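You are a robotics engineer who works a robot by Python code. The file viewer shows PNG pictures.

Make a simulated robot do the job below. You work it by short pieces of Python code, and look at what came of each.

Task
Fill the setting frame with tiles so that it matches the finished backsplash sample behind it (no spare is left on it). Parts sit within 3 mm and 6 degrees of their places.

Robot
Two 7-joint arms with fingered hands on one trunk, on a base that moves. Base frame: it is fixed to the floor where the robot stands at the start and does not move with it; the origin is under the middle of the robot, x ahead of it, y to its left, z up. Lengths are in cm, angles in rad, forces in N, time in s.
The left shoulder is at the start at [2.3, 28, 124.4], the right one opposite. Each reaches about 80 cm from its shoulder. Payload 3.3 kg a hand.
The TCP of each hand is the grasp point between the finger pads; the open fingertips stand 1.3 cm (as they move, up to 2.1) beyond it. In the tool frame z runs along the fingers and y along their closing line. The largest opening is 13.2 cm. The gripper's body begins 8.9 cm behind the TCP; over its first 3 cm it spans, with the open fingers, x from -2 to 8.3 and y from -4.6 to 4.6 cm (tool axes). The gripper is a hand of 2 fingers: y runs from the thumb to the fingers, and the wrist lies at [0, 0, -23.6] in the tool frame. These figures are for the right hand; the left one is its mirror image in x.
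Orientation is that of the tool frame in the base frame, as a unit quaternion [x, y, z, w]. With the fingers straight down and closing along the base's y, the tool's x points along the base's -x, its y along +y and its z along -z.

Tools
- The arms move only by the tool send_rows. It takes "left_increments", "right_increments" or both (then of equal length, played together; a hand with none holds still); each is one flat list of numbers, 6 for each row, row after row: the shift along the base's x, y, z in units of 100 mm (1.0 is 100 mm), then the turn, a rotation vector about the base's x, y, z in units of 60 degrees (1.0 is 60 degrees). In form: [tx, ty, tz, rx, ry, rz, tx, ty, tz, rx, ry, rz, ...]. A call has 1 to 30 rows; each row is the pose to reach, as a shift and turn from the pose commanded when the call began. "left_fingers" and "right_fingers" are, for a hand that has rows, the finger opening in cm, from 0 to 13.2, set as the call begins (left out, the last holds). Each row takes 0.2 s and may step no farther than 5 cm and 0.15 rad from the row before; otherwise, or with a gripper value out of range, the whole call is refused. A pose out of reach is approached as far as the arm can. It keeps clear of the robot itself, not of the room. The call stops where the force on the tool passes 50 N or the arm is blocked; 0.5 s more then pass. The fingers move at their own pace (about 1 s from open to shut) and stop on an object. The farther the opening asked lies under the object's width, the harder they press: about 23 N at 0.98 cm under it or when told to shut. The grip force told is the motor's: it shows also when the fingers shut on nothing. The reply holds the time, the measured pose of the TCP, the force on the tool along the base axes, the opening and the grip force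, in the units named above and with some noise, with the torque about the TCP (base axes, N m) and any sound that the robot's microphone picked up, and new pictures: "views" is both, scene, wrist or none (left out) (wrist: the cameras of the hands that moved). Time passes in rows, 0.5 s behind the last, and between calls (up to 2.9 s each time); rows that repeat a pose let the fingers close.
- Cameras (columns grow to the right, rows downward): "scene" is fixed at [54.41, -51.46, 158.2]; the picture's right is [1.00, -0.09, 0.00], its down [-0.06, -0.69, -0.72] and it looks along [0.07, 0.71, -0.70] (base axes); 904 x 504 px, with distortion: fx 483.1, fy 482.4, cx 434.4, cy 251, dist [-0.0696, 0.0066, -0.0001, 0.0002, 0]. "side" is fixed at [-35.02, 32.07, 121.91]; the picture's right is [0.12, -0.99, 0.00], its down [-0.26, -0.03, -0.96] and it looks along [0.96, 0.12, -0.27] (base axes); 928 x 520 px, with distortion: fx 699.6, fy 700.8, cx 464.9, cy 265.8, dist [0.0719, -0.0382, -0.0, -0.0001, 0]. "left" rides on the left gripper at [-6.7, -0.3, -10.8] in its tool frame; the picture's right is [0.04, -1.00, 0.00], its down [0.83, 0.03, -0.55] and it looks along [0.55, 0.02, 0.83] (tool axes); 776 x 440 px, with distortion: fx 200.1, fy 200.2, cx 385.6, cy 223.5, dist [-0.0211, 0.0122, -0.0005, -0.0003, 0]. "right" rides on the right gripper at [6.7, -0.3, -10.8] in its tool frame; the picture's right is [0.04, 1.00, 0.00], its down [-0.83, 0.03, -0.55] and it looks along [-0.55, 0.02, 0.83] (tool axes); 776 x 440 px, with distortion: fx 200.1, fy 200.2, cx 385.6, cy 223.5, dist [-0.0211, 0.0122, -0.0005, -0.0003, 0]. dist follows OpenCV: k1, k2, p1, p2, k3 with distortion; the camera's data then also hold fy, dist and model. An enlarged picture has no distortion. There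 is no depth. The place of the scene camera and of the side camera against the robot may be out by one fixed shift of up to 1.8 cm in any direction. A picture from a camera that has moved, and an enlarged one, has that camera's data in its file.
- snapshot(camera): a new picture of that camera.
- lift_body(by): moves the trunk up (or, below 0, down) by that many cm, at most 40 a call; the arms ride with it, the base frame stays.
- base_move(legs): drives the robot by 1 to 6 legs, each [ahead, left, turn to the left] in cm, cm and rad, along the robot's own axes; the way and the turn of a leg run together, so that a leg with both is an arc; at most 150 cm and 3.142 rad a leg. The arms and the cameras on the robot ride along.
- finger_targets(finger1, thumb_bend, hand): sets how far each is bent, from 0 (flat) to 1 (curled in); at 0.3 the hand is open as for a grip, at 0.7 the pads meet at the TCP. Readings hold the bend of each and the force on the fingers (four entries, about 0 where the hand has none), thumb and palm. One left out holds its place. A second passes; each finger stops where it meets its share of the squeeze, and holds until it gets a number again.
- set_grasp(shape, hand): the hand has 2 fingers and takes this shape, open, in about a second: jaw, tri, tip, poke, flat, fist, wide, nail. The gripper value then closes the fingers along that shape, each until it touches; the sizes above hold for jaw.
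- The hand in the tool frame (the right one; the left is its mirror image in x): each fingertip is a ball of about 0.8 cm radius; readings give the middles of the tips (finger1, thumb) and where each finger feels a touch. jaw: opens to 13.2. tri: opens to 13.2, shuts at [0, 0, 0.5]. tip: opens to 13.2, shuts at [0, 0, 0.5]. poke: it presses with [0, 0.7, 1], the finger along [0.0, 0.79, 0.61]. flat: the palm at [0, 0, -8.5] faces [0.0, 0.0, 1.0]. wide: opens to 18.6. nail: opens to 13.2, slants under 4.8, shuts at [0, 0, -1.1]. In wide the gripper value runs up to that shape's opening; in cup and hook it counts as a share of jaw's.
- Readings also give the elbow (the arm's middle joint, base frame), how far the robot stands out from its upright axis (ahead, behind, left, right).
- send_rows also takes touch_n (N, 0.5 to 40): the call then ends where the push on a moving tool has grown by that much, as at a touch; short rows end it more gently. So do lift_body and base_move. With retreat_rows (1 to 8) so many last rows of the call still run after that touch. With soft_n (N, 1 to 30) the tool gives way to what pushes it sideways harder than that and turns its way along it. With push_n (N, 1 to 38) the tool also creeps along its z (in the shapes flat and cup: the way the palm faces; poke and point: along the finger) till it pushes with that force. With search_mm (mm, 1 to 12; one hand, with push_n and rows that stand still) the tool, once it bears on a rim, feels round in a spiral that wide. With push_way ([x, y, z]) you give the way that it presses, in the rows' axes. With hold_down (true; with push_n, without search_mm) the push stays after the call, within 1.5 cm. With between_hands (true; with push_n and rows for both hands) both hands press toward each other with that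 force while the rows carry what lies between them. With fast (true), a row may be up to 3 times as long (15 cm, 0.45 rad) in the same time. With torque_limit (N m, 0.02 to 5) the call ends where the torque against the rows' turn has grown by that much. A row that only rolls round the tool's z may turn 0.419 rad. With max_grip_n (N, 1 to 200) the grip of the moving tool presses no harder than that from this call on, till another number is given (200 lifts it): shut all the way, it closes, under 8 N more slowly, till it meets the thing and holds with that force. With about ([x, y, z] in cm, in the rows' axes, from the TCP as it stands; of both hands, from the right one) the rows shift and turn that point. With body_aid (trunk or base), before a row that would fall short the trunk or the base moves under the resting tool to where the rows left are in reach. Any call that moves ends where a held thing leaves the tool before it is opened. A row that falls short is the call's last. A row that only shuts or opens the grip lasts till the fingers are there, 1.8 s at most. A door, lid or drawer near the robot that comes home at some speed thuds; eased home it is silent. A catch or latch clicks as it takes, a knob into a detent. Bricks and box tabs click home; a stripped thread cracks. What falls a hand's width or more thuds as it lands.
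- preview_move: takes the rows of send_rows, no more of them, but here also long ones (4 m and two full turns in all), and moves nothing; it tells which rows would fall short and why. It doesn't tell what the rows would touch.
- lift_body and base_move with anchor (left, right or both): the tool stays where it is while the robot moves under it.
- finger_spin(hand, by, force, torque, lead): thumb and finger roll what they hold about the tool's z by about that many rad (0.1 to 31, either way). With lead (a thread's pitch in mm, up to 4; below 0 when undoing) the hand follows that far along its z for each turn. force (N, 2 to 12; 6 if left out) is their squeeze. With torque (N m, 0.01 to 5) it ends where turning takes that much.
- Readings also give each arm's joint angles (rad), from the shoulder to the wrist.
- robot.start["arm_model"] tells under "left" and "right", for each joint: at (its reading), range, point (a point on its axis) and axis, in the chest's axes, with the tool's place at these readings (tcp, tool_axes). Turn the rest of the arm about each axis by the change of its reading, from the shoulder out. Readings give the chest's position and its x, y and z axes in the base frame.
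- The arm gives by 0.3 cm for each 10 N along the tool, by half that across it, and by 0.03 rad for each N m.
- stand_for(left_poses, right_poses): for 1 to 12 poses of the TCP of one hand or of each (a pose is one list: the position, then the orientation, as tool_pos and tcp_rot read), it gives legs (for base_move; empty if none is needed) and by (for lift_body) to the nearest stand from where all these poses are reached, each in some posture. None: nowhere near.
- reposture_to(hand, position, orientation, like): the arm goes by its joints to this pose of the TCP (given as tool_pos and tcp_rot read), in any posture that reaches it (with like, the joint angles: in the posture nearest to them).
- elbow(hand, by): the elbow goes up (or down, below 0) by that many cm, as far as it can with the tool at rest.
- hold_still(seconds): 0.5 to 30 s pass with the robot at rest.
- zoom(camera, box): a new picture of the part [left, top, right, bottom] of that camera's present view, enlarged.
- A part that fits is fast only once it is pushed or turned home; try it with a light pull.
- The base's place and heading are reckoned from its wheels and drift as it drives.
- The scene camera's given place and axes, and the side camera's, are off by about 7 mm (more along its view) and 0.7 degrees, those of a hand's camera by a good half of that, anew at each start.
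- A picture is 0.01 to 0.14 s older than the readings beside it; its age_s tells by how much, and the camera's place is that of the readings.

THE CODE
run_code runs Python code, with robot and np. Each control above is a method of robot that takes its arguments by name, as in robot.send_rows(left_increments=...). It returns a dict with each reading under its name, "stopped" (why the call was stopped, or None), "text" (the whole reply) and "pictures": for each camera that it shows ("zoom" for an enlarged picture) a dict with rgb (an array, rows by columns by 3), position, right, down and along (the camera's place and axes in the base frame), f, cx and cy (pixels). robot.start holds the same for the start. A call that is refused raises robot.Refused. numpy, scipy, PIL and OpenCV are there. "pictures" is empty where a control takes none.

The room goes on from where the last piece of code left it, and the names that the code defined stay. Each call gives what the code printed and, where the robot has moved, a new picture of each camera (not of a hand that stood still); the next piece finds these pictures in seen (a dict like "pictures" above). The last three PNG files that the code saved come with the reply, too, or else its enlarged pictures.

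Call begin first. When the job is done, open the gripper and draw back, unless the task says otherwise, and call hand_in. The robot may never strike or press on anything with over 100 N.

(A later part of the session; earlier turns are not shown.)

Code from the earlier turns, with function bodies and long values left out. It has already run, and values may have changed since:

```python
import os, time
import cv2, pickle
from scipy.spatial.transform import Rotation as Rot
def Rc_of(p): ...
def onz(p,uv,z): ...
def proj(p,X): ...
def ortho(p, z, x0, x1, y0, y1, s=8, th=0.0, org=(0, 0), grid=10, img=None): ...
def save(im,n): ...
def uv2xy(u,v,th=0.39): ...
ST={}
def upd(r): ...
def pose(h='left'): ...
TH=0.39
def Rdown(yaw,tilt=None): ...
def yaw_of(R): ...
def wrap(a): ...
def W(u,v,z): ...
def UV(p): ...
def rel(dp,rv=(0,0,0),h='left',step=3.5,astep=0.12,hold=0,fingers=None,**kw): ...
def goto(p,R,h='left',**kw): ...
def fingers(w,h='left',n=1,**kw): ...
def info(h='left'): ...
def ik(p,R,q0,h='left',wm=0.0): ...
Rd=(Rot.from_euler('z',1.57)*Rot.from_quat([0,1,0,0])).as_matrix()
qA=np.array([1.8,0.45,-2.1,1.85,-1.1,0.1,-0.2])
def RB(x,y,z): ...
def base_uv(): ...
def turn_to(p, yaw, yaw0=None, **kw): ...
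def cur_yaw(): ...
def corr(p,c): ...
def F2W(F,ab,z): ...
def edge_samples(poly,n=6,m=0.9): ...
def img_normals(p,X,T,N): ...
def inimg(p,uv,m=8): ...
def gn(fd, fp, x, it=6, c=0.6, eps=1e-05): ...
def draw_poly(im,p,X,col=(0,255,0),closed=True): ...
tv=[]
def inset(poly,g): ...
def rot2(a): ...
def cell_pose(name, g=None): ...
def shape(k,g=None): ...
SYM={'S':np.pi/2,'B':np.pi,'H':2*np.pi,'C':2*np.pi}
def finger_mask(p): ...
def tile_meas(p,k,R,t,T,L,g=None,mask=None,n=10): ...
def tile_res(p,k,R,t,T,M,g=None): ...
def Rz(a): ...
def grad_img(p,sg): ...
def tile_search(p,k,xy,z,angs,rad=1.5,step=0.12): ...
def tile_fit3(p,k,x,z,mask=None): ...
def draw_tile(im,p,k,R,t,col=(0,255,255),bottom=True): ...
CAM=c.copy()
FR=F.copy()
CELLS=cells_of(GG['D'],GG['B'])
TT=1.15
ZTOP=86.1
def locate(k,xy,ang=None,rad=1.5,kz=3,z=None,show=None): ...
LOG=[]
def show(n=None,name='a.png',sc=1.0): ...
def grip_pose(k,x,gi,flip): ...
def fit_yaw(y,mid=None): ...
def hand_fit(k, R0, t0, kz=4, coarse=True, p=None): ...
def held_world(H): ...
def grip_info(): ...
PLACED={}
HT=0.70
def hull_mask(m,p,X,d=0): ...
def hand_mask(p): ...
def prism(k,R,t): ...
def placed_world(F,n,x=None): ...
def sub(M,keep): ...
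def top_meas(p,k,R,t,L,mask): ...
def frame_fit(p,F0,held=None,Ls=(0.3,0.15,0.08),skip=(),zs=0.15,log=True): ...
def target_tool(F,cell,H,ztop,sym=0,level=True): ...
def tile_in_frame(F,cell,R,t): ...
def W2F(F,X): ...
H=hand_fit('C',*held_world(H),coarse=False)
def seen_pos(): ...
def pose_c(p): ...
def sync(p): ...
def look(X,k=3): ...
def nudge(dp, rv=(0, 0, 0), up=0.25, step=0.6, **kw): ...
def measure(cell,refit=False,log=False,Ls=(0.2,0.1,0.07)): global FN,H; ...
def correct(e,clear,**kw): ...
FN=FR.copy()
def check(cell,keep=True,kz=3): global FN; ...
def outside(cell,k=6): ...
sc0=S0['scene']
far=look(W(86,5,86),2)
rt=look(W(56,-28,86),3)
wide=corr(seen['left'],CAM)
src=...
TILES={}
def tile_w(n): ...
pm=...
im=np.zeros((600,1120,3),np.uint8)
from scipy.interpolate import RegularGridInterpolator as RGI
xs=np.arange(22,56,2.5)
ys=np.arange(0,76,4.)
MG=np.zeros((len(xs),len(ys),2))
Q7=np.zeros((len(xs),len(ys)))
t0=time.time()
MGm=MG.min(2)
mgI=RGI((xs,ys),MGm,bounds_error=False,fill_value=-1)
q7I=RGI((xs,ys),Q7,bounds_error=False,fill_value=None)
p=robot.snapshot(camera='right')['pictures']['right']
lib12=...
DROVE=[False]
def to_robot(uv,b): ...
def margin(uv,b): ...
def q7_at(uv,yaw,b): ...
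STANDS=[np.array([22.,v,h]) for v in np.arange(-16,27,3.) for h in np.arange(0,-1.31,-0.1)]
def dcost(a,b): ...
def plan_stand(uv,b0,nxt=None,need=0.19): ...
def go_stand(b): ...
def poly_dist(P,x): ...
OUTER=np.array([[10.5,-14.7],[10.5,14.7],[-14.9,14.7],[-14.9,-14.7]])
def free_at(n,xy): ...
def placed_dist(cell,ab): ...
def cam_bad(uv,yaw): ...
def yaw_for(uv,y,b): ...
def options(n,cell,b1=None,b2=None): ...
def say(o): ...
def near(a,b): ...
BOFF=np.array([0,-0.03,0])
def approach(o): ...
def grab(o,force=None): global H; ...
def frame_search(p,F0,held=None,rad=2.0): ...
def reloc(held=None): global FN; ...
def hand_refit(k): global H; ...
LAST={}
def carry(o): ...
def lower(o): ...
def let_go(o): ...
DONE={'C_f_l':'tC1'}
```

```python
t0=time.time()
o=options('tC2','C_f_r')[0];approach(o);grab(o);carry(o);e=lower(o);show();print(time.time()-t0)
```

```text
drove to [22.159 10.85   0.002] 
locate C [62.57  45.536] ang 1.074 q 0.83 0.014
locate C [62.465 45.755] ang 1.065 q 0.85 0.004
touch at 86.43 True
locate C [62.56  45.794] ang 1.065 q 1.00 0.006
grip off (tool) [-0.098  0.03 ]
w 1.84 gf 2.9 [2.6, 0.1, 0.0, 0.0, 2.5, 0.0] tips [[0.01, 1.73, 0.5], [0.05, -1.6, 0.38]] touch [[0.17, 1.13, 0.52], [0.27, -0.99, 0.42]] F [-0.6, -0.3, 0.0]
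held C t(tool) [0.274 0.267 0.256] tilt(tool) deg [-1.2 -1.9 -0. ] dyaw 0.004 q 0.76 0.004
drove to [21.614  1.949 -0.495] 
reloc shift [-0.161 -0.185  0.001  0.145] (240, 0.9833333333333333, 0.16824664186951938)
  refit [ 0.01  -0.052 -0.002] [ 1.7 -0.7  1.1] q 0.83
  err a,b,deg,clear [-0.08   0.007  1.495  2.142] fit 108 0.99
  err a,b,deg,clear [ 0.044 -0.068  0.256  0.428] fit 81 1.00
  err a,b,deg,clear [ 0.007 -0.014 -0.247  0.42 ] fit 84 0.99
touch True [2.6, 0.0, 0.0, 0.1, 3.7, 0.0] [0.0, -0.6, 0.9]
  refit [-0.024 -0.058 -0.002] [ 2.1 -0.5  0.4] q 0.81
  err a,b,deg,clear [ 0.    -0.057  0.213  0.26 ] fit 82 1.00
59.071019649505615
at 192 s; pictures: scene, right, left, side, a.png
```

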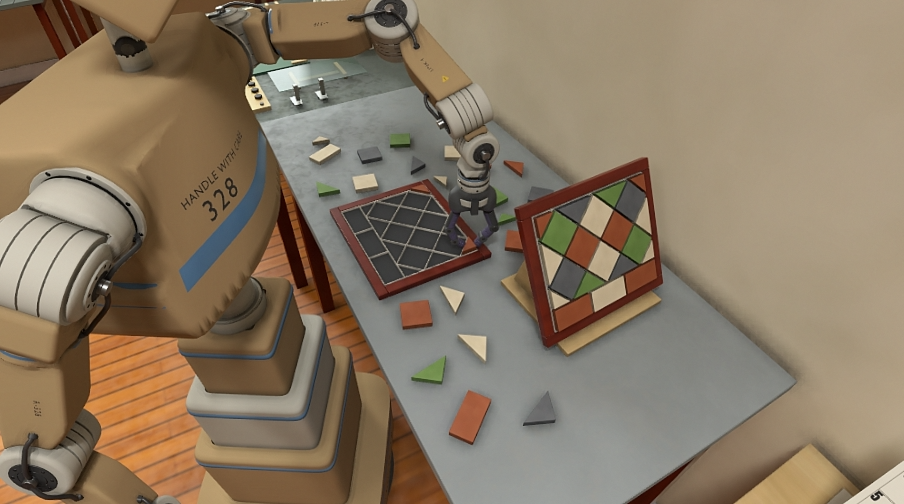

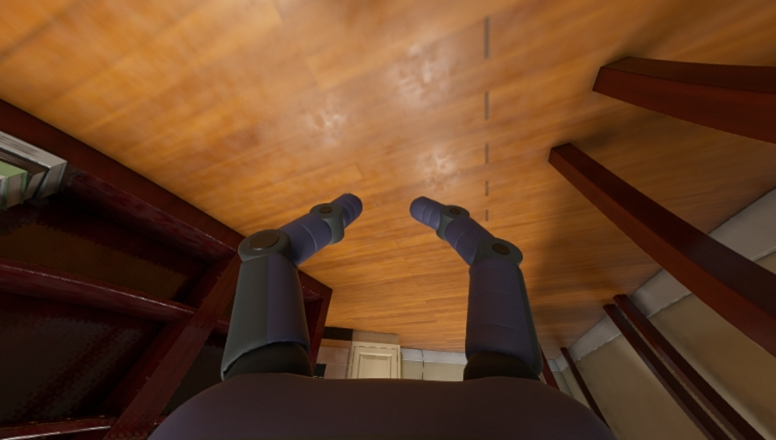

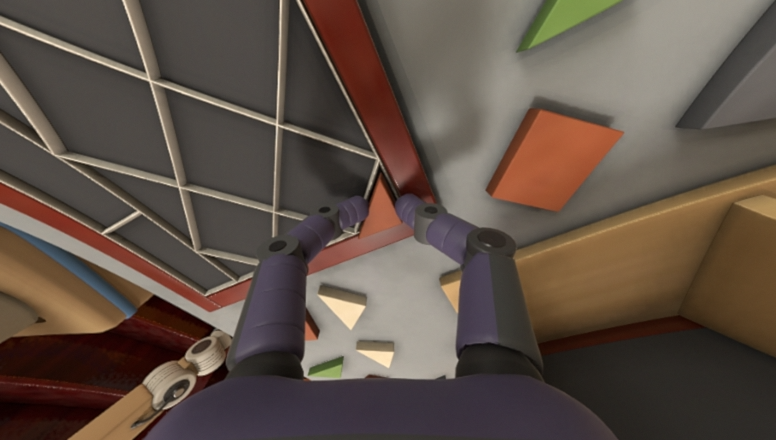

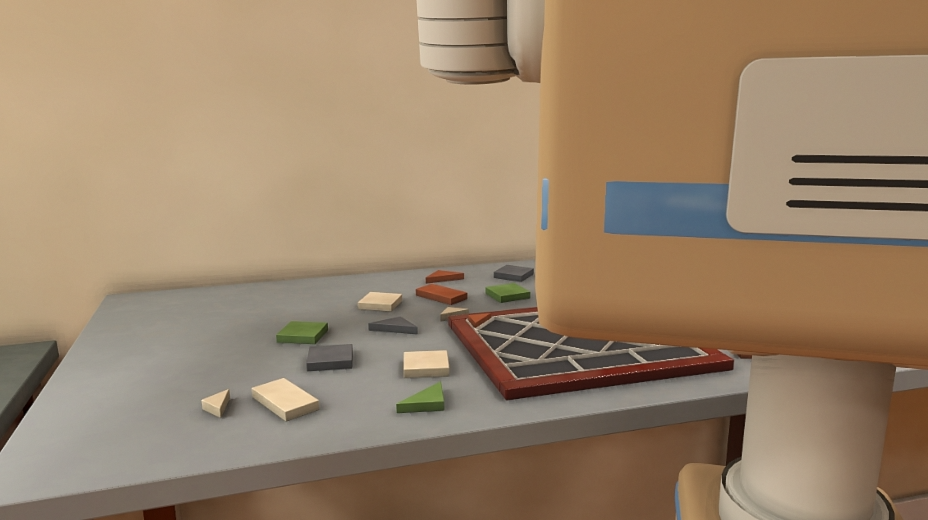

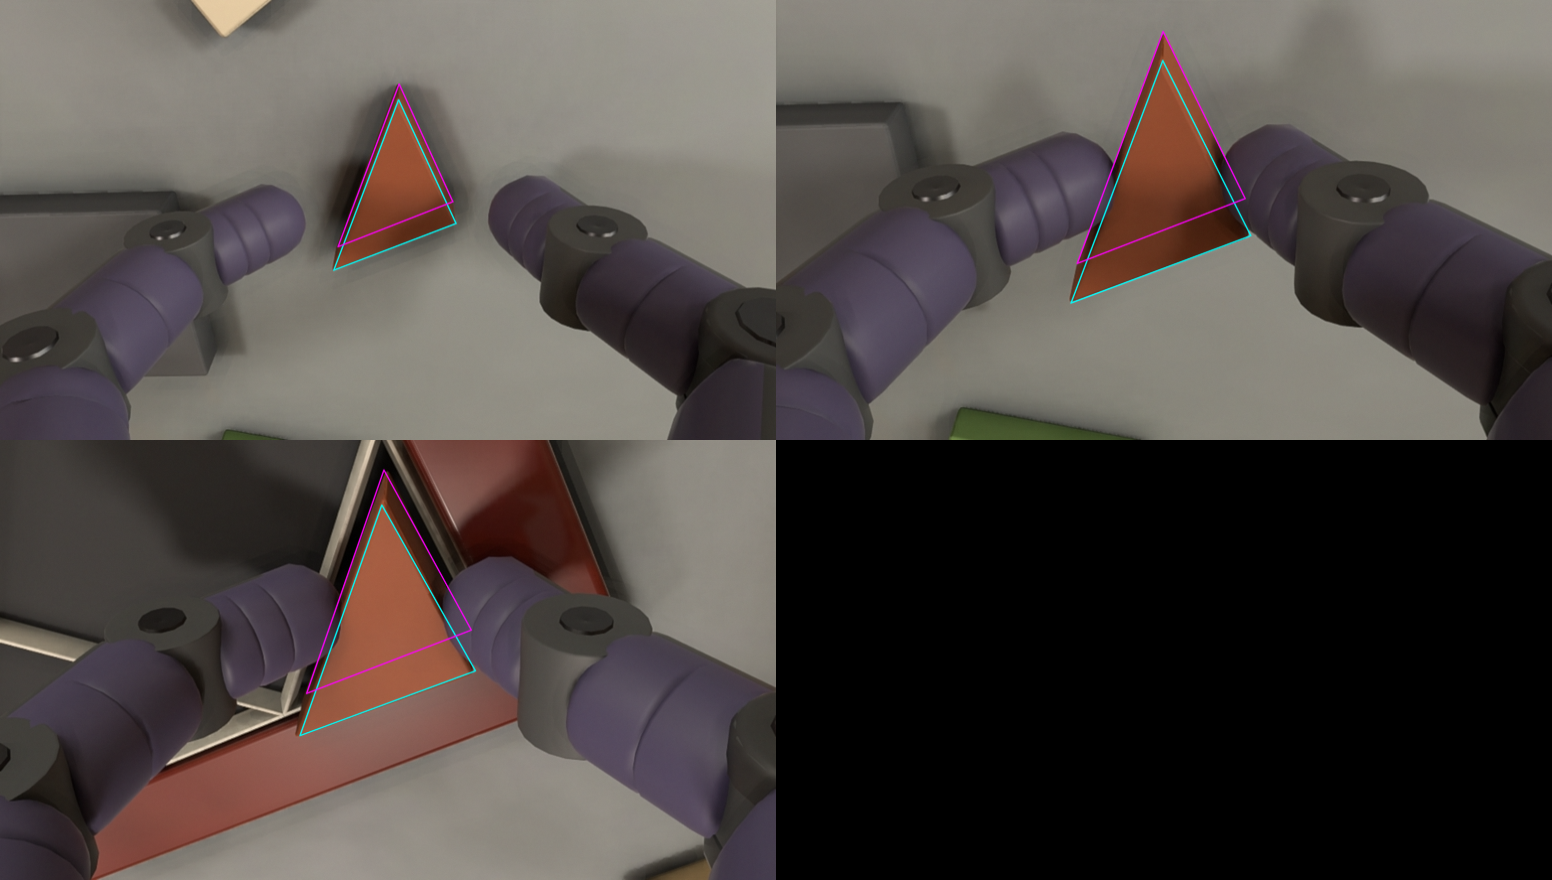

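```python
let_go(o)
lib13=r'''
def top_shift(k):
    p=look(held_world(H)[1],3 if k in'SB' else 4);R0,t0=held_world(H);m=finger_mask(p);sc=p['f']/np.linalg.norm(t0-p['position'])
    def un(x): return Rz(x[2])@R0,t0+np.r_[x[:2],0]
    x=np.zeros(3)
    for L in(0.15*sc,0.08*sc,0.05*sc):
        M=tile_meas(p,k,*un(x),0.0,max(L,2.5),mask=m,n=14);M['top'][:]=True
        x,r,s=gn(lambda x:tile_res(p,k,*un(x),0.0,M),lambda x:x/np.array([.2,.2,.05]),x,it=5,c=max(0.6,L/5))
    q=float(np.mean(np.abs(r)<0.05*sc)*len(r)/M['N'])
    im=p['rgb'].copy();draw_tile(im,p,k,R0,t0);LAST['refit']=im
    return x,q,un(x)
def hand_refit(k):
    global H
    x,q,(R,t)=top_shift(k);P,Rt=pose();Rm=Rt.as_matrix()
    big=q>0.6 and (np.linalg.norm(x[:2])>0.09 or abs(x[2])>0.03)
    print('  in-hand shift',Rm.T[:2,:2]@x[:2],'%.1f deg q %.2f'%(np.degrees(x[2]),q),'APPLIED' if big else '')
    if big: H=(Rm.T@R,Rm.T@(t-P),(q,))
    return q
'''
open('lib13.py','w').write(lib13); exec(lib13)
for n,c_ in (('tS1','S_m_l'),('tS2','S_m_r'),('cC2','C_n_l'),('cC2','C_n_r')):
    for o_ in options(n,c_)[:2]: say(o_)
show()
```

```text
check C_f_r a,b,deg [-0.127 -0.058  0.324] q 0.93 med 0.007
tS1 S_m_l cost 0.17 gi 0 yaw 2.49 -> 2.37 free 2.3 pd [9.   5.61] q7 [0.6 0.9] b1 [22.  -7.  -0.7] 0.26 b2 [22.  -4.  -0.4]
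tS1 S_m_l cost 0.17 gi 1 yaw 0.92 -> 0.80 free 3.1 pd [9 9] q7 [-0.9 -0.7] b1 [22.  -7.  -0.7] 0.26 b2 [22.  -4.  -0.4]
tS2 S_m_r cost 0.11 gi 0 yaw 1.26 -> 0.80 free 1.6 pd [9.   5.59] q7 [ 0.3 -0.5] b1 [22.  -4.  -0.5] 0.28 b2 [22.  -4.  -0.5]
tS2 S_m_r cost 0.18 gi 0 yaw 1.26 -> 2.37 free 1.6 pd [9 9] q7 [0.3 1.1] b1 [22.  -4.  -0.5] 0.28 b2 [22.  -4.  -0.5]
cC2 C_n_l cost 8.25 gi 1 yaw 1.40 -> 3.55 free -0.3 pd [9 9] q7 [-0.6  2.2] b1 [21.614  1.949 -0.495] 0.22 b2 [22.   2.  -0.2]
cC2 C_n_l cost 9.07 gi 1 yaw 4.54 -> 0.41 free -0.3 pd [9 9] q7 [ 2.5 -1. ] b1 [21.614  1.949 -0.495] 0.22 b2 [22.   2.  -0.2]
cC2 C_n_r cost 6.03 gi 0 yaw 2.18 -> -0.38 free 0.1 pd [9 9] q7 [ 0.2 -1.4] b1 [21.614  1.949 -0.495] 0.22 b2 [21.614  1.949 -0.495]
cC2 C_n_r cost 8.19 gi 1 yaw 1.40 -> -1.16 free -0.3 pd [9 9] q7 [-0.6 -2.2] b1 [21.614  1.949 -0.495] 0.22 b2 [21.614  1.949 -0.495]
at 195 s; pictures: scene, left, side, a.png
```

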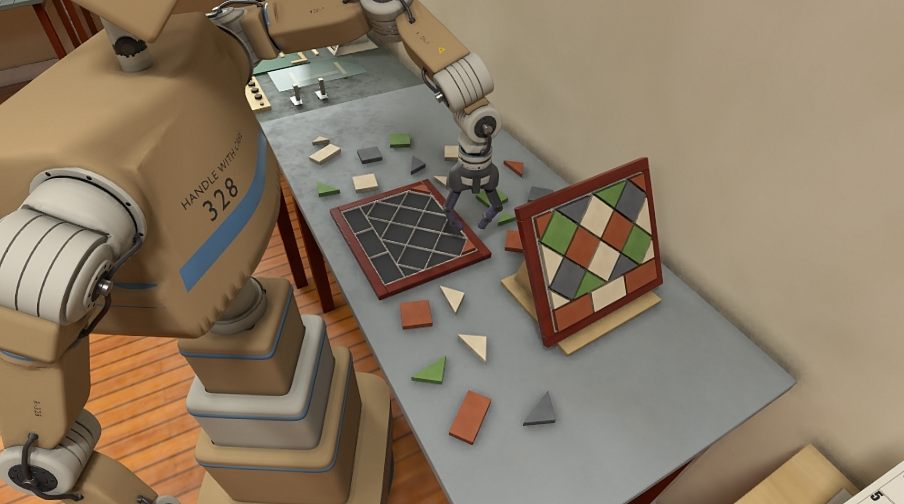

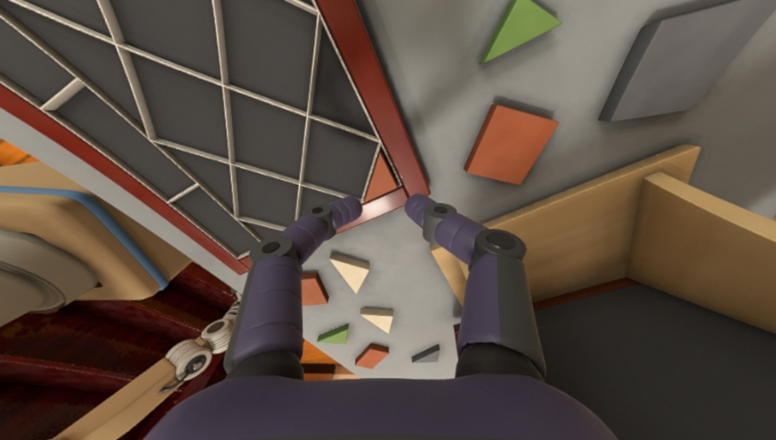

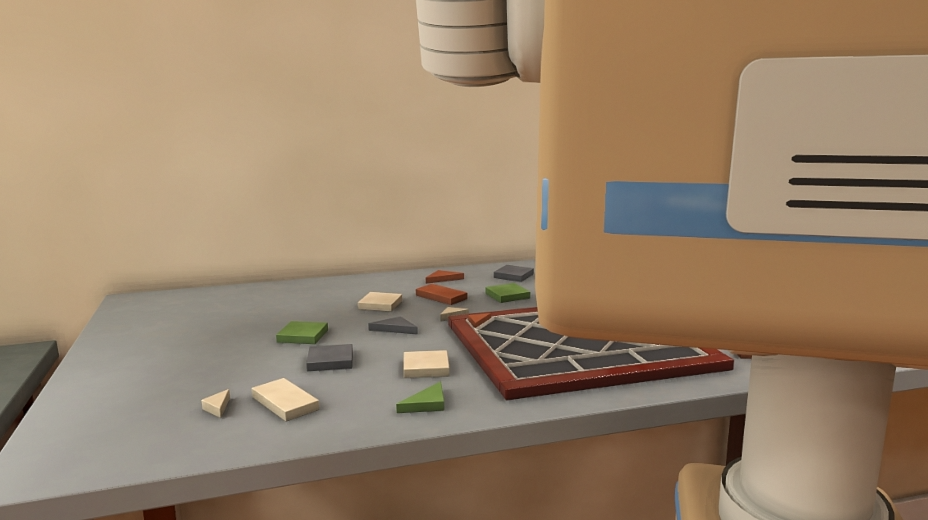

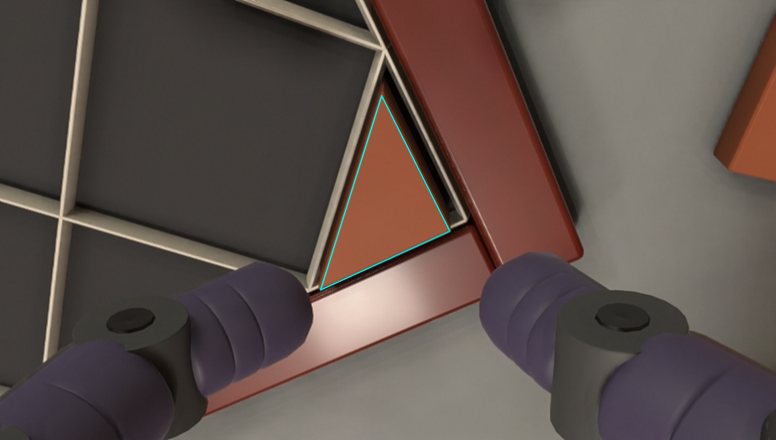

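```python
o=options('tS2','S_m_r')[0];say(o);approach(o);grab(o);carry(o);e=lower(o)
if np.abs(e[:2]).max()<0.1: let_go(o)
show(sc=0.75)
```

```text
tS2 S_m_r cost 0.11 gi 0 yaw 1.26 -> 0.80 free 1.6 pd [9.   5.59] q7 [ 0.3 -0.5] b1 [22.  -4.  -0.5] 0.28 b2 [22.  -4.  -0.5]
drove to [22.498 -3.896 -0.495] 
locate S [ 52.679 -16.568] ang -0.313 q 1.00 0.007
locate S [ 52.649 -16.654] ang -0.312 q 0.60 0.024
touch at 86.43 True
locate S [ 52.752 -16.616] ang -0.311 q 0.60 0.023
grip off (tool) [-0.04  -0.004]
w 4.95 gf 10.0 [9.1, 0.0, 0.0, 0.0, 9.1, 0.0] tips [[-0.02, 3.44, 0.54], [-0.02, -3.28, 0.61]] touch [[0.01, 2.87, 0.51], [-0.01, -2.61, 0.52]] F [0.3, 0.4, -0.1]
Traceback (most recent call last):
  File "code45", line 2, in <module>
    o=options('tS2','S_m_r')[0];say(o);approach(o);grab(o);carry(o);e=lower(o)
                                                   ~~~~^^^
RuntimeError: odd width
at 210 s; pictures: scene, right, left, side, 342_zoom.png, 343_zoom.png, 346_zoom.png
```

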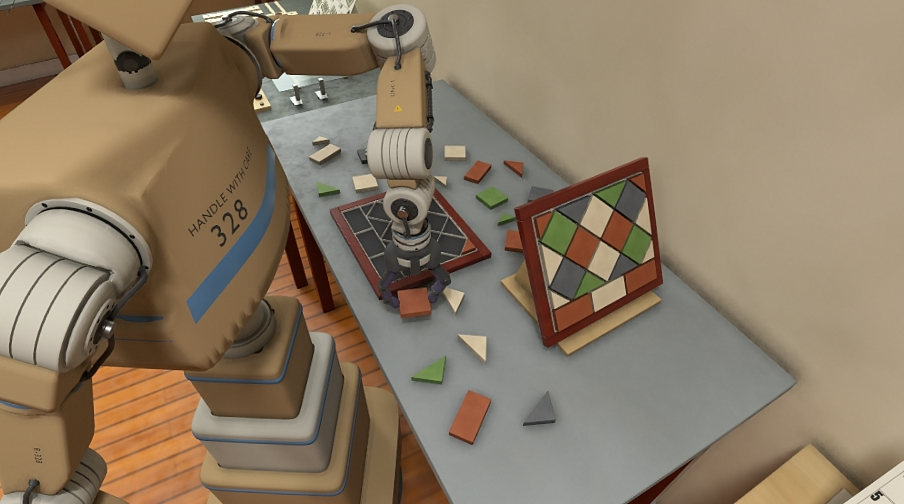

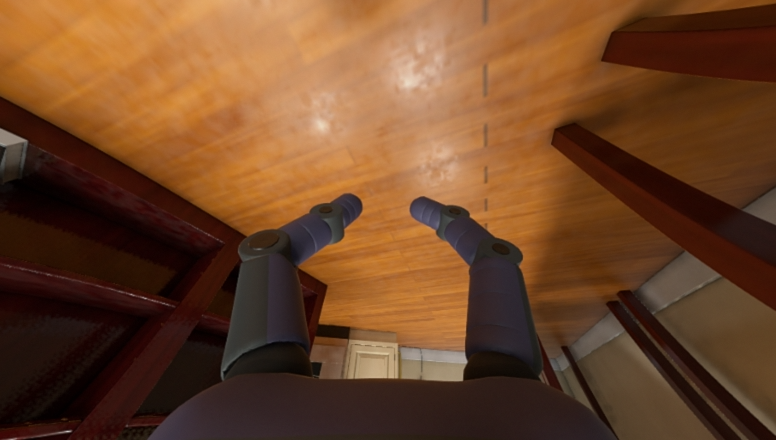

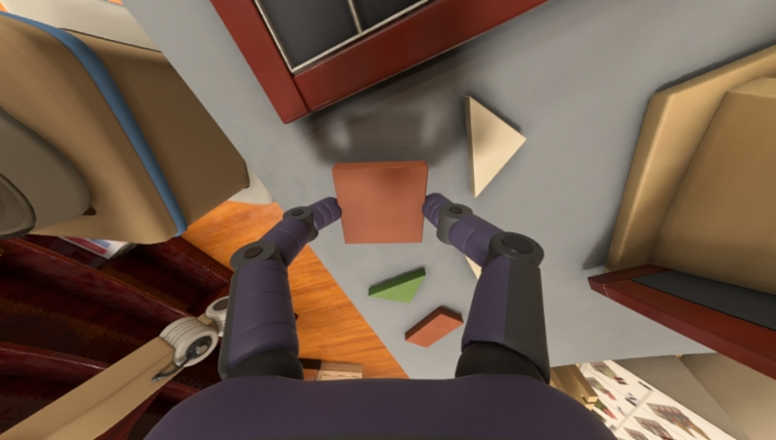

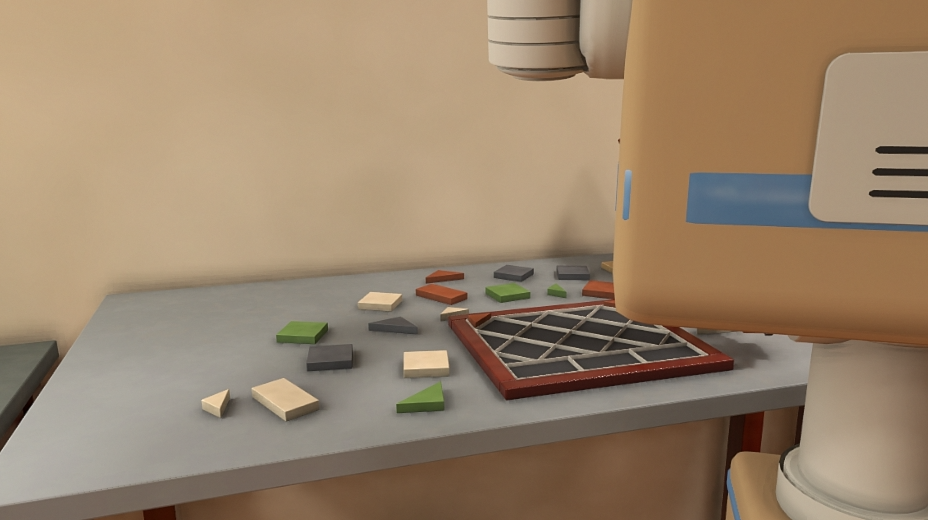

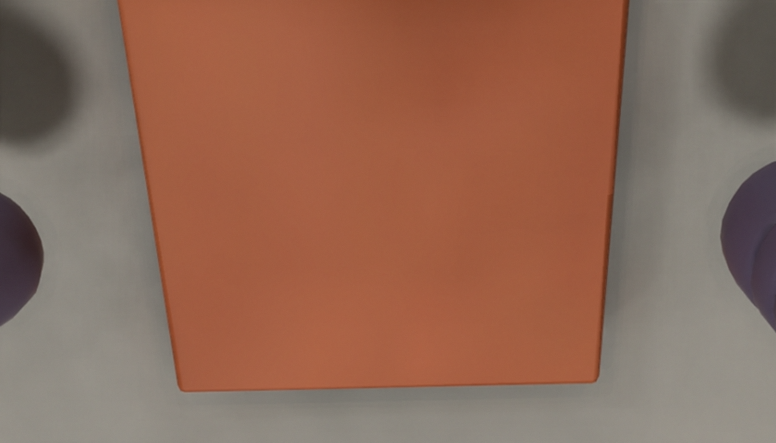

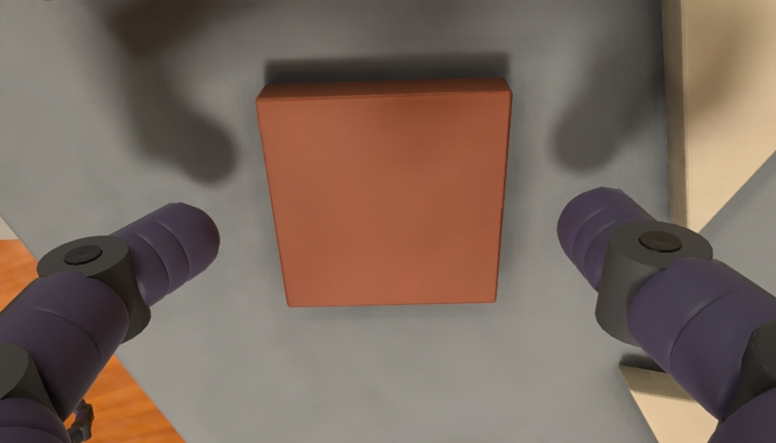

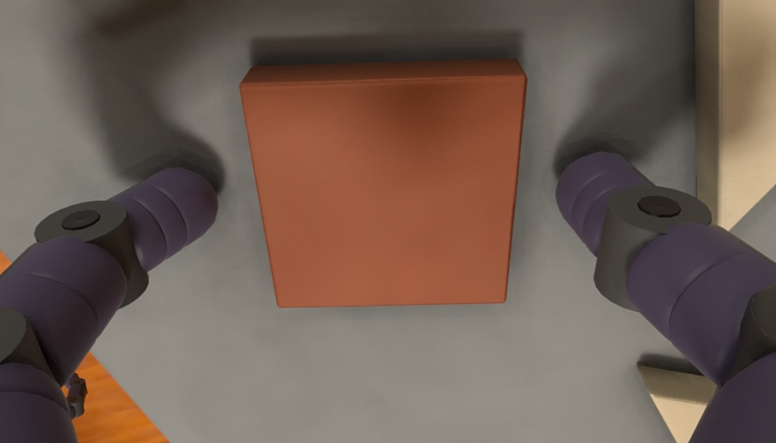

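```python
lib12=lib12.replace("abs(ST['left_gripper_width']-w)>0.45","abs(ST['left_gripper_width']-w+0.2)>0.5").replace("(7 if k=='C' else 10)","6").replace("fingers(ST['left_gripper_width']+0.9,n=3)","fingers(o['w']+0.8,n=3)").replace("DONE={'C_f_l':'tC1'}\n","").replace("DROVE=[False]\n","").replace("        P0=pose()[0];look(np.r_[x[:2],ZTOP],6)\n","")
open('lib12.py','w').write(lib12); exec(lib12); exec(lib13)
look(pose()[0],6);H=hand_fit('S',*held_world(H),kz=3);o['from']=TILES.pop(o['n'])
carry(o);e=lower(o)
if np.abs(e[:2]).max()<0.1: let_go(o)
show(4,sc=0.75)
```

```text
held S t(tool) [0.033 0.17  0.471] tilt(tool) deg [ 0.3 -0.1 -0. ] dyaw -0.000 q 0.89 0.003
reloc shift [0.227 0.131 0.    0.152] (268, 1.0, 0.198801765419527)
  in-hand shift [0.047 0.006] 0.3 deg q 0.82 
  err a,b,deg,clear [-0.016 -0.086  0.017  2.09 ] fit 172 0.99
  err a,b,deg,clear [-0.006  0.077  0.039  0.362] fit 173 0.99
  err a,b,deg,clear [ 0.096 -0.044  0.051  0.41 ] fit 175 0.98
  err a,b,deg,clear [-0.066  0.047  0.02   0.438] fit 176 0.98
  err a,b,deg,clear [ 0.013 -0.038  0.022  0.375] fit 174 0.99
touch True [9.7, 0.1, 0.0, 0.0, 9.4, 0.0] [-0.2, -0.3, 0.8]
  in-hand shift [0.065 0.002] 0.5 deg q 0.57 
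  err a,b,deg,clear [-0.02  -0.015  0.023 -0.237] fit 173 0.99
check S_m_r a,b,deg [-0.056 -0.04   0.251] q 0.95 med 0.007
at 224 s; pictures: scene, left, side, a.png
```

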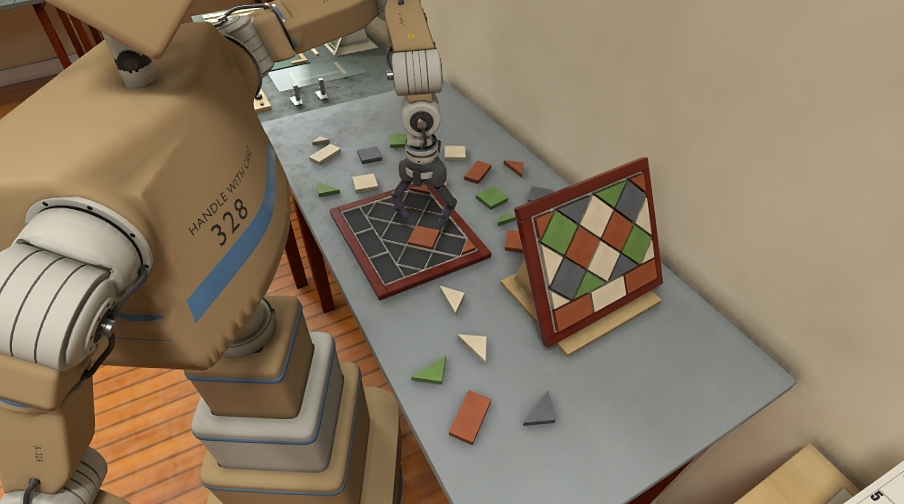

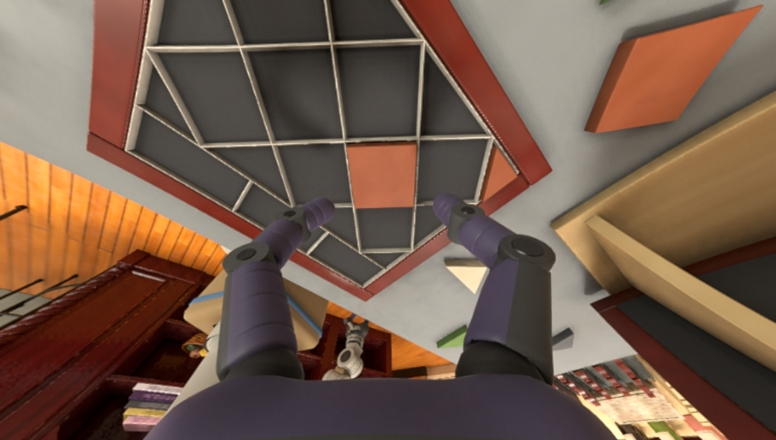

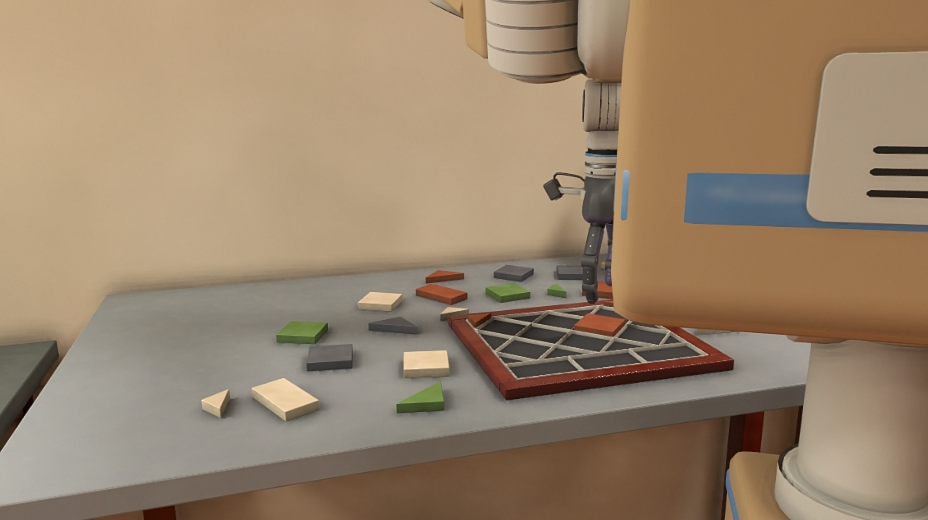

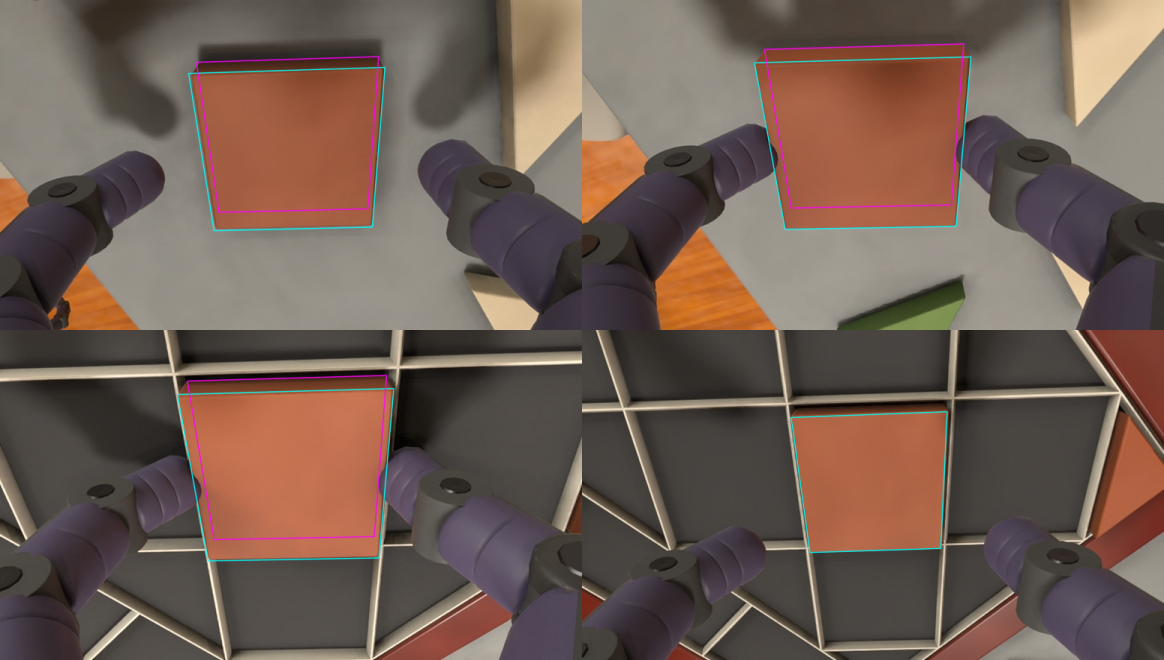

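```python
cell='S_m_r';c_,a_,_=cell_pose(cell);X=F2W(FN,c_,FN[3]+HT)[0];VV=[];keepP=PLACED.pop(cell)
for yaw in (0.8,2.37,3.94,-0.77):
    turn_to(np.r_[X[:2],90.0],yaw,fingers=12)
    p=look(X,2);F_,q=frame_fit(p,FN,skip=(cell,),log=False,zs=0.3);VV.append((look(X,3.5),F_))
PLACED[cell]=keepP
def un(x,F): return Rz(F[2]+x[2]),F2W(F,x[:2],F[3]+x[3])[0]
for inner in (False,True):
    x=np.r_[keepP,HT,0.25]
    for L in (6,3,2.5):
        MM=[]
        for p,F_ in VV:
            M=tile_meas(p,'S',*un(x,F_),0.0 if inner else 1e-4,L,x[4],finger_mask(p),14);M['top'][:]=True;MM.append(M)
        x,r,s_=gn(lambda x:np.concatenate([tile_res(p,'S',*un(x,F_),0.0,M,x[4]) for (p,F_),M in zip(VV,MM)]),lambda x:np.zeros(0),x,it=4,c=.6)
    print(inner,x[:2]-c_,np.degrees(x[2]-a_),'HT %.3f g %.3f'%(x[3],x[4]),np.median(np.abs(r)),len(r))
ims=[]
for p,F_ in VV[1:3]:
    im=p['rgb'].copy();ims.append(im)
save(np.hstack(ims),'a.png');print([F_ for p,F_ in VV])
```

```text
False [-0.04  -0.036] 0.09353415573972639 HT 0.663 g 0.212 0.3012546594334957 224
True [-0.046 -0.033] 0.3955380234947228 HT 0.734 g 0.262 0.37569480767766017 224
[array([56.151, 28.237,  0.405, 86.185]), array([56.295, 28.251,  0.407, 86.138]), array([56.181, 28.324,  0.405, 86.184]), array([56.173, 28.325,  0.408, 86.366])]
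at 242 s; pictures: scene, left, side, a.png
```

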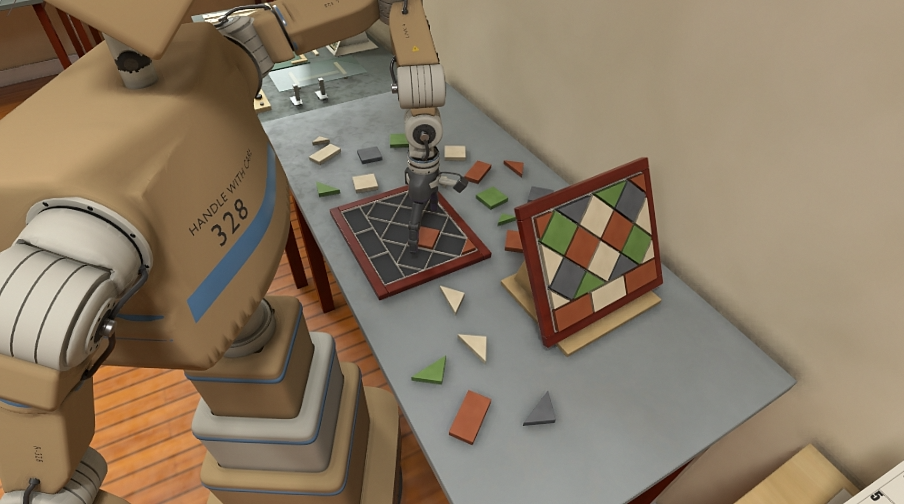

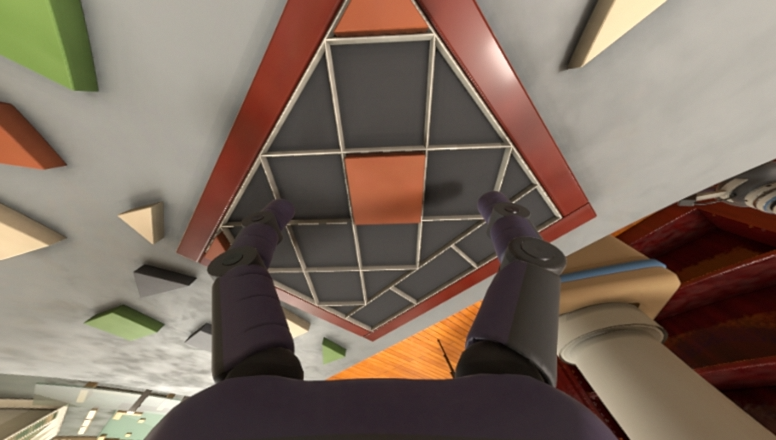

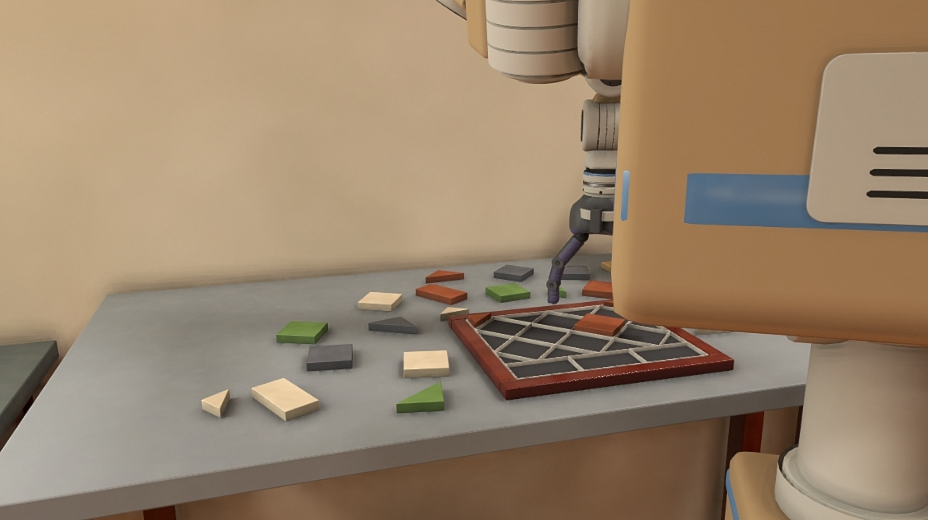

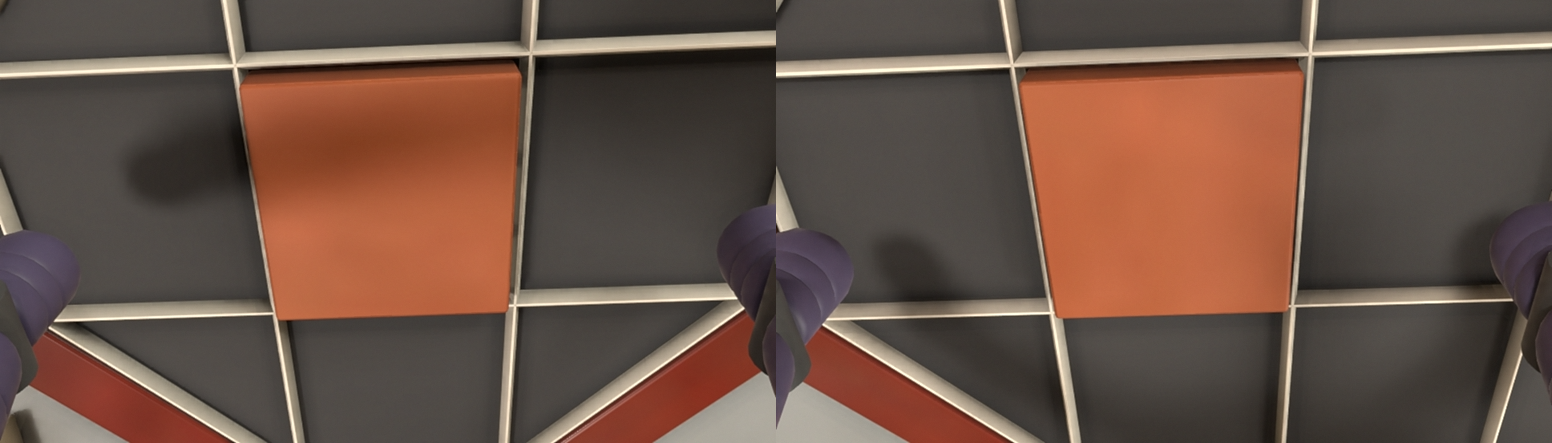

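```python
os_=options('tS1','S_m_l');o=[a for a in os_ if abs(a['y']-0.92)<0.2][0];say(o)
goto(pose()[0]+[0,0,5],pose()[1],fingers=7.4);turn_to(pose()[0],1.1)
approach(o);info();show(sc=0.75)
```

```text
tS1 S_m_l cost 0.17 gi 1 yaw 0.92 -> 0.80 free 3.1 pd [7.48 3.3 ] q7 [-0.9 -0.7] b1 [22.  -7.  -0.7] 0.26 b2 [22.  -4.  -0.4]
drove to [21.517 -7.072 -0.7  ] 
locate S [80.858 -8.757] ang 0.910 q 0.86 0.010
locate S [81.   -8.73] ang 0.913 q 0.60 0.016
left uvz [80.959 -8.753 87.847] yaw 0.915 zaxis [ 0.    -0.001 -1.   ] q [1.721, 0.578, -2.199, 1.232, -1.075, 0.284, -0.84] w 7.53 F [0.4, 0.0, -0.4] gf 0.0
at 255 s; pictures: scene, right, left, side, a.png
```

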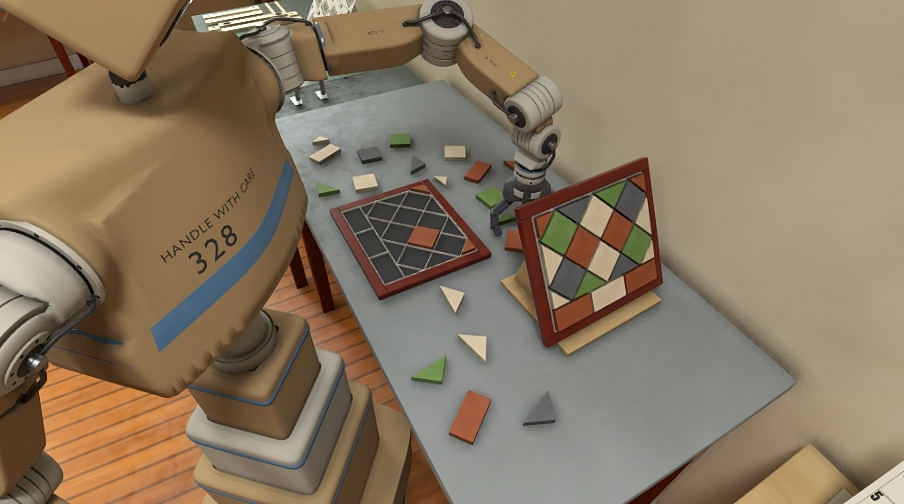

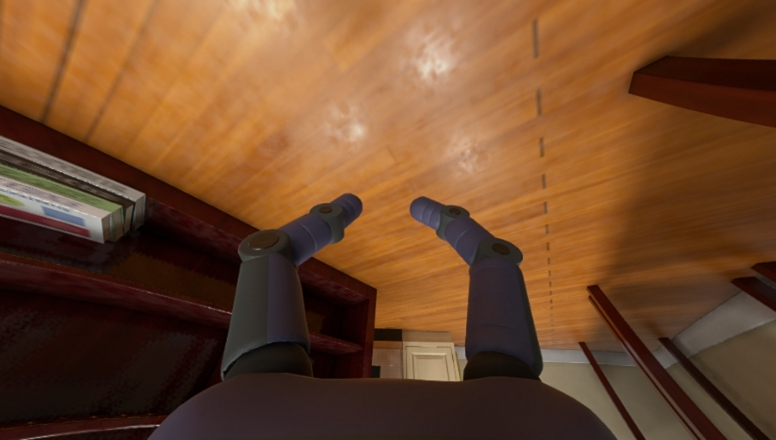

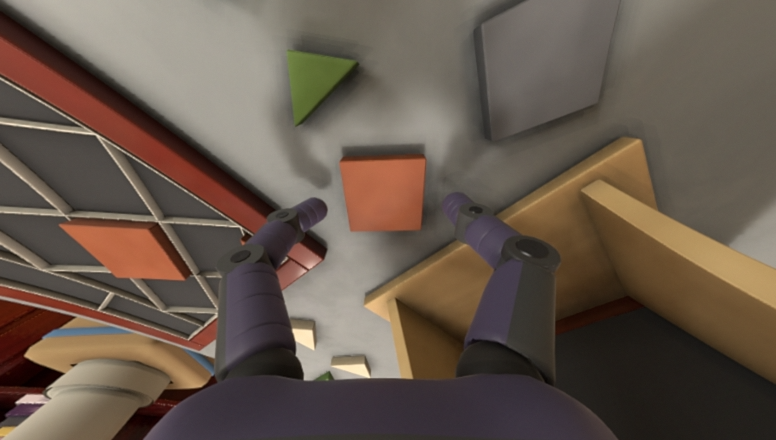

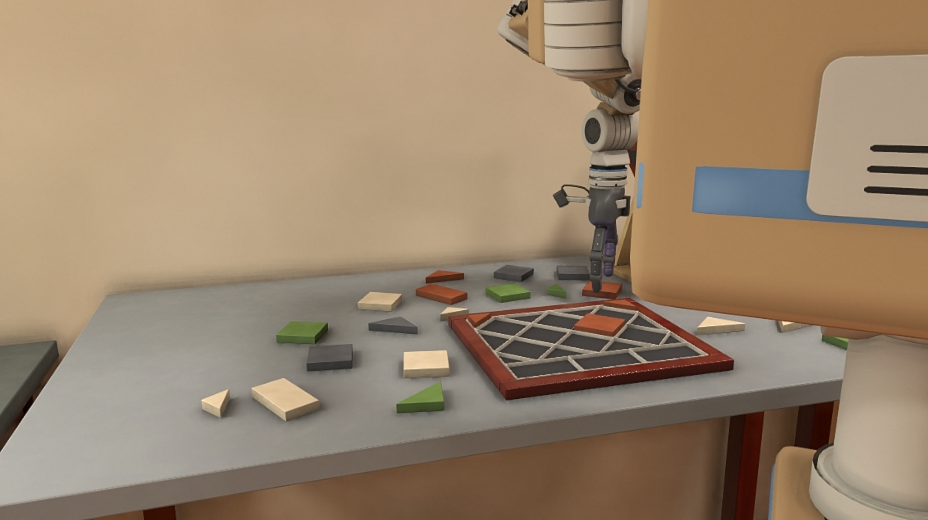

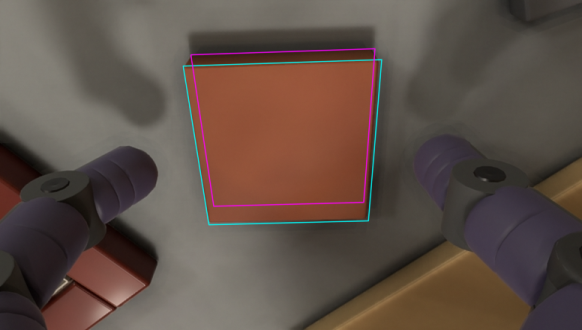

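```python
print('shelf',[UV(x).round(0) for x in onz(seen['right'],[(0,105),(150,175),(270,230),(378,290)],0)],'right hand',UV(pose('right')[0]))
lib14=r'''
def locate(k,xy,ang=None,rad=1.5,kz=3,z=None):
    z=ZTOP if z is None else z
    p=look(np.r_[xy,z],kz)
    angs=np.arange(0,SYM[k],0.06) if ang is None else ang+np.arange(-0.12,0.13,0.04)
    x,s=tile_search(p,k,np.array(xy),z,angs,rad=rad,step=0.1 if rad<=1 else 0.14)
    x=np.r_[x,z];m=finger_mask(p);sc=p['f']/np.linalg.norm(np.r_[x[:2],z]-p['position'])
    for L in(max(4,0.25*sc),max(3,0.15*sc),max(2.5,0.1*sc),max(2,0.06*sc)):
        M=tile_meas(p,k,Rz(x[2]),x[[0,1,3]],TT,L,mask=m)
        x,r,s=gn(lambda x:tile_res(p,k,Rz(x[2]),x[[0,1,3]],TT,M),lambda x:np.array([(x[3]-z)/0.06]),x,it=4,c=max(0.6,L/5))
    q=(float(np.mean(np.abs(r)<max(1,0.04*sc))*len(r)/M['N']),float(np.median(np.abs(r))/sc))
    im=p['rgb'].copy();draw_tile(im,p,k,Rz(x[2]),x[[0,1,3]]);LOG.append(im);LAST['z']=x[3]
    print('locate',k,UV(x[:2]),'z %.2f ang %.3f'%(x[3],wrap(x[2]-TH)),'q %.2f %.3f'%q)
    return x[:3],q
def finish(o):
    carry(o);e=lower(o)
    if np.abs(e[:2]).max()>0.12 or abs(e[2])>1.5: raise RuntimeError('moved at touch')
    return let_go(o)
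def do(n,cell,i=0):
    o=options(n,cell)[i];say(o);LAST['o']=o;approach(o);grab(o);LOG.pop(-2);return finish(o)
'''
lib12=lib12.replace("R0.inv().apply(np.r_[x[:2],ZTOP]-P0))","R0.inv().apply(np.r_[x[:2],LAST['z']]-P0))").replace("LAST={}\n","")
open('lib12.py','w').write(lib12);open('lib14.py','w').write(lib14); exec(lib12); exec(lib13); exec(lib14)
o['x'],q=locate('S',o['x'][:2],o['x'][2],rad=0.4);LOG.clear()
grab(o);finish(o);show(sc=0.6)
```

```text
shelf [array([-103.,    4.,    0.]), array([-97., -23.,   0.]), array([-84., -64.,   0.]), array([ -72., -137.,    0.])] right hand [ -6.092 -41.727  50.75 ]
locate S [80.907 -8.746] z 85.87 ang 0.914 q 1.00 0.008
touch at 86.34 True
locate S [80.861 -8.746] z 85.89 ang 0.911 q 1.00 0.006
grip off (tool) [0.029 0.022]
w 5.07 gf 6.3 [5.7, 0.1, 0.0, 0.0, 5.6, 0.0] tips [[-0.04, 3.41, 0.44], [0.04, -3.34, 0.52]] touch [[0.02, 2.76, 0.5], [-0.03, -2.75, 0.5]] F [0.3, 0.1, 0.2]
held S t(tool) [-0.086  0.127  0.468] tilt(tool) deg [-0.4 -0.3 -0. ] dyaw -0.002 q 0.87 0.008
drove to [22.316 -3.865 -0.398] 
reloc shift [ 0.206 -0.054  0.    -0.035] (248, 1.0, 0.16707828182308318)
  in-hand shift [ 0.01  -0.014] 0.2 deg q 0.86 
  err a,b,deg,clear [ 0.014 -0.07   0.1    2.215] fit 207 1.00
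  err a,b,deg,clear [-0.003 -0.002 -0.359  0.352] fit 183 1.00
touch True [5.4, 0.0, 0.1, 0.0, 6.5, 0.0] [0.4, 0.0, 0.2]
  in-hand shift [ 0.016 -0.036] 0.5 deg q 0.84 
  err a,b,deg,clear [-0.022  0.047 -0.326 -0.334] fit 164 1.00
check S_m_l a,b,deg [-0.062  0.02   0.247] q 0.98 med 0.008
at 281 s; pictures: scene, right, left, side, a.png
```

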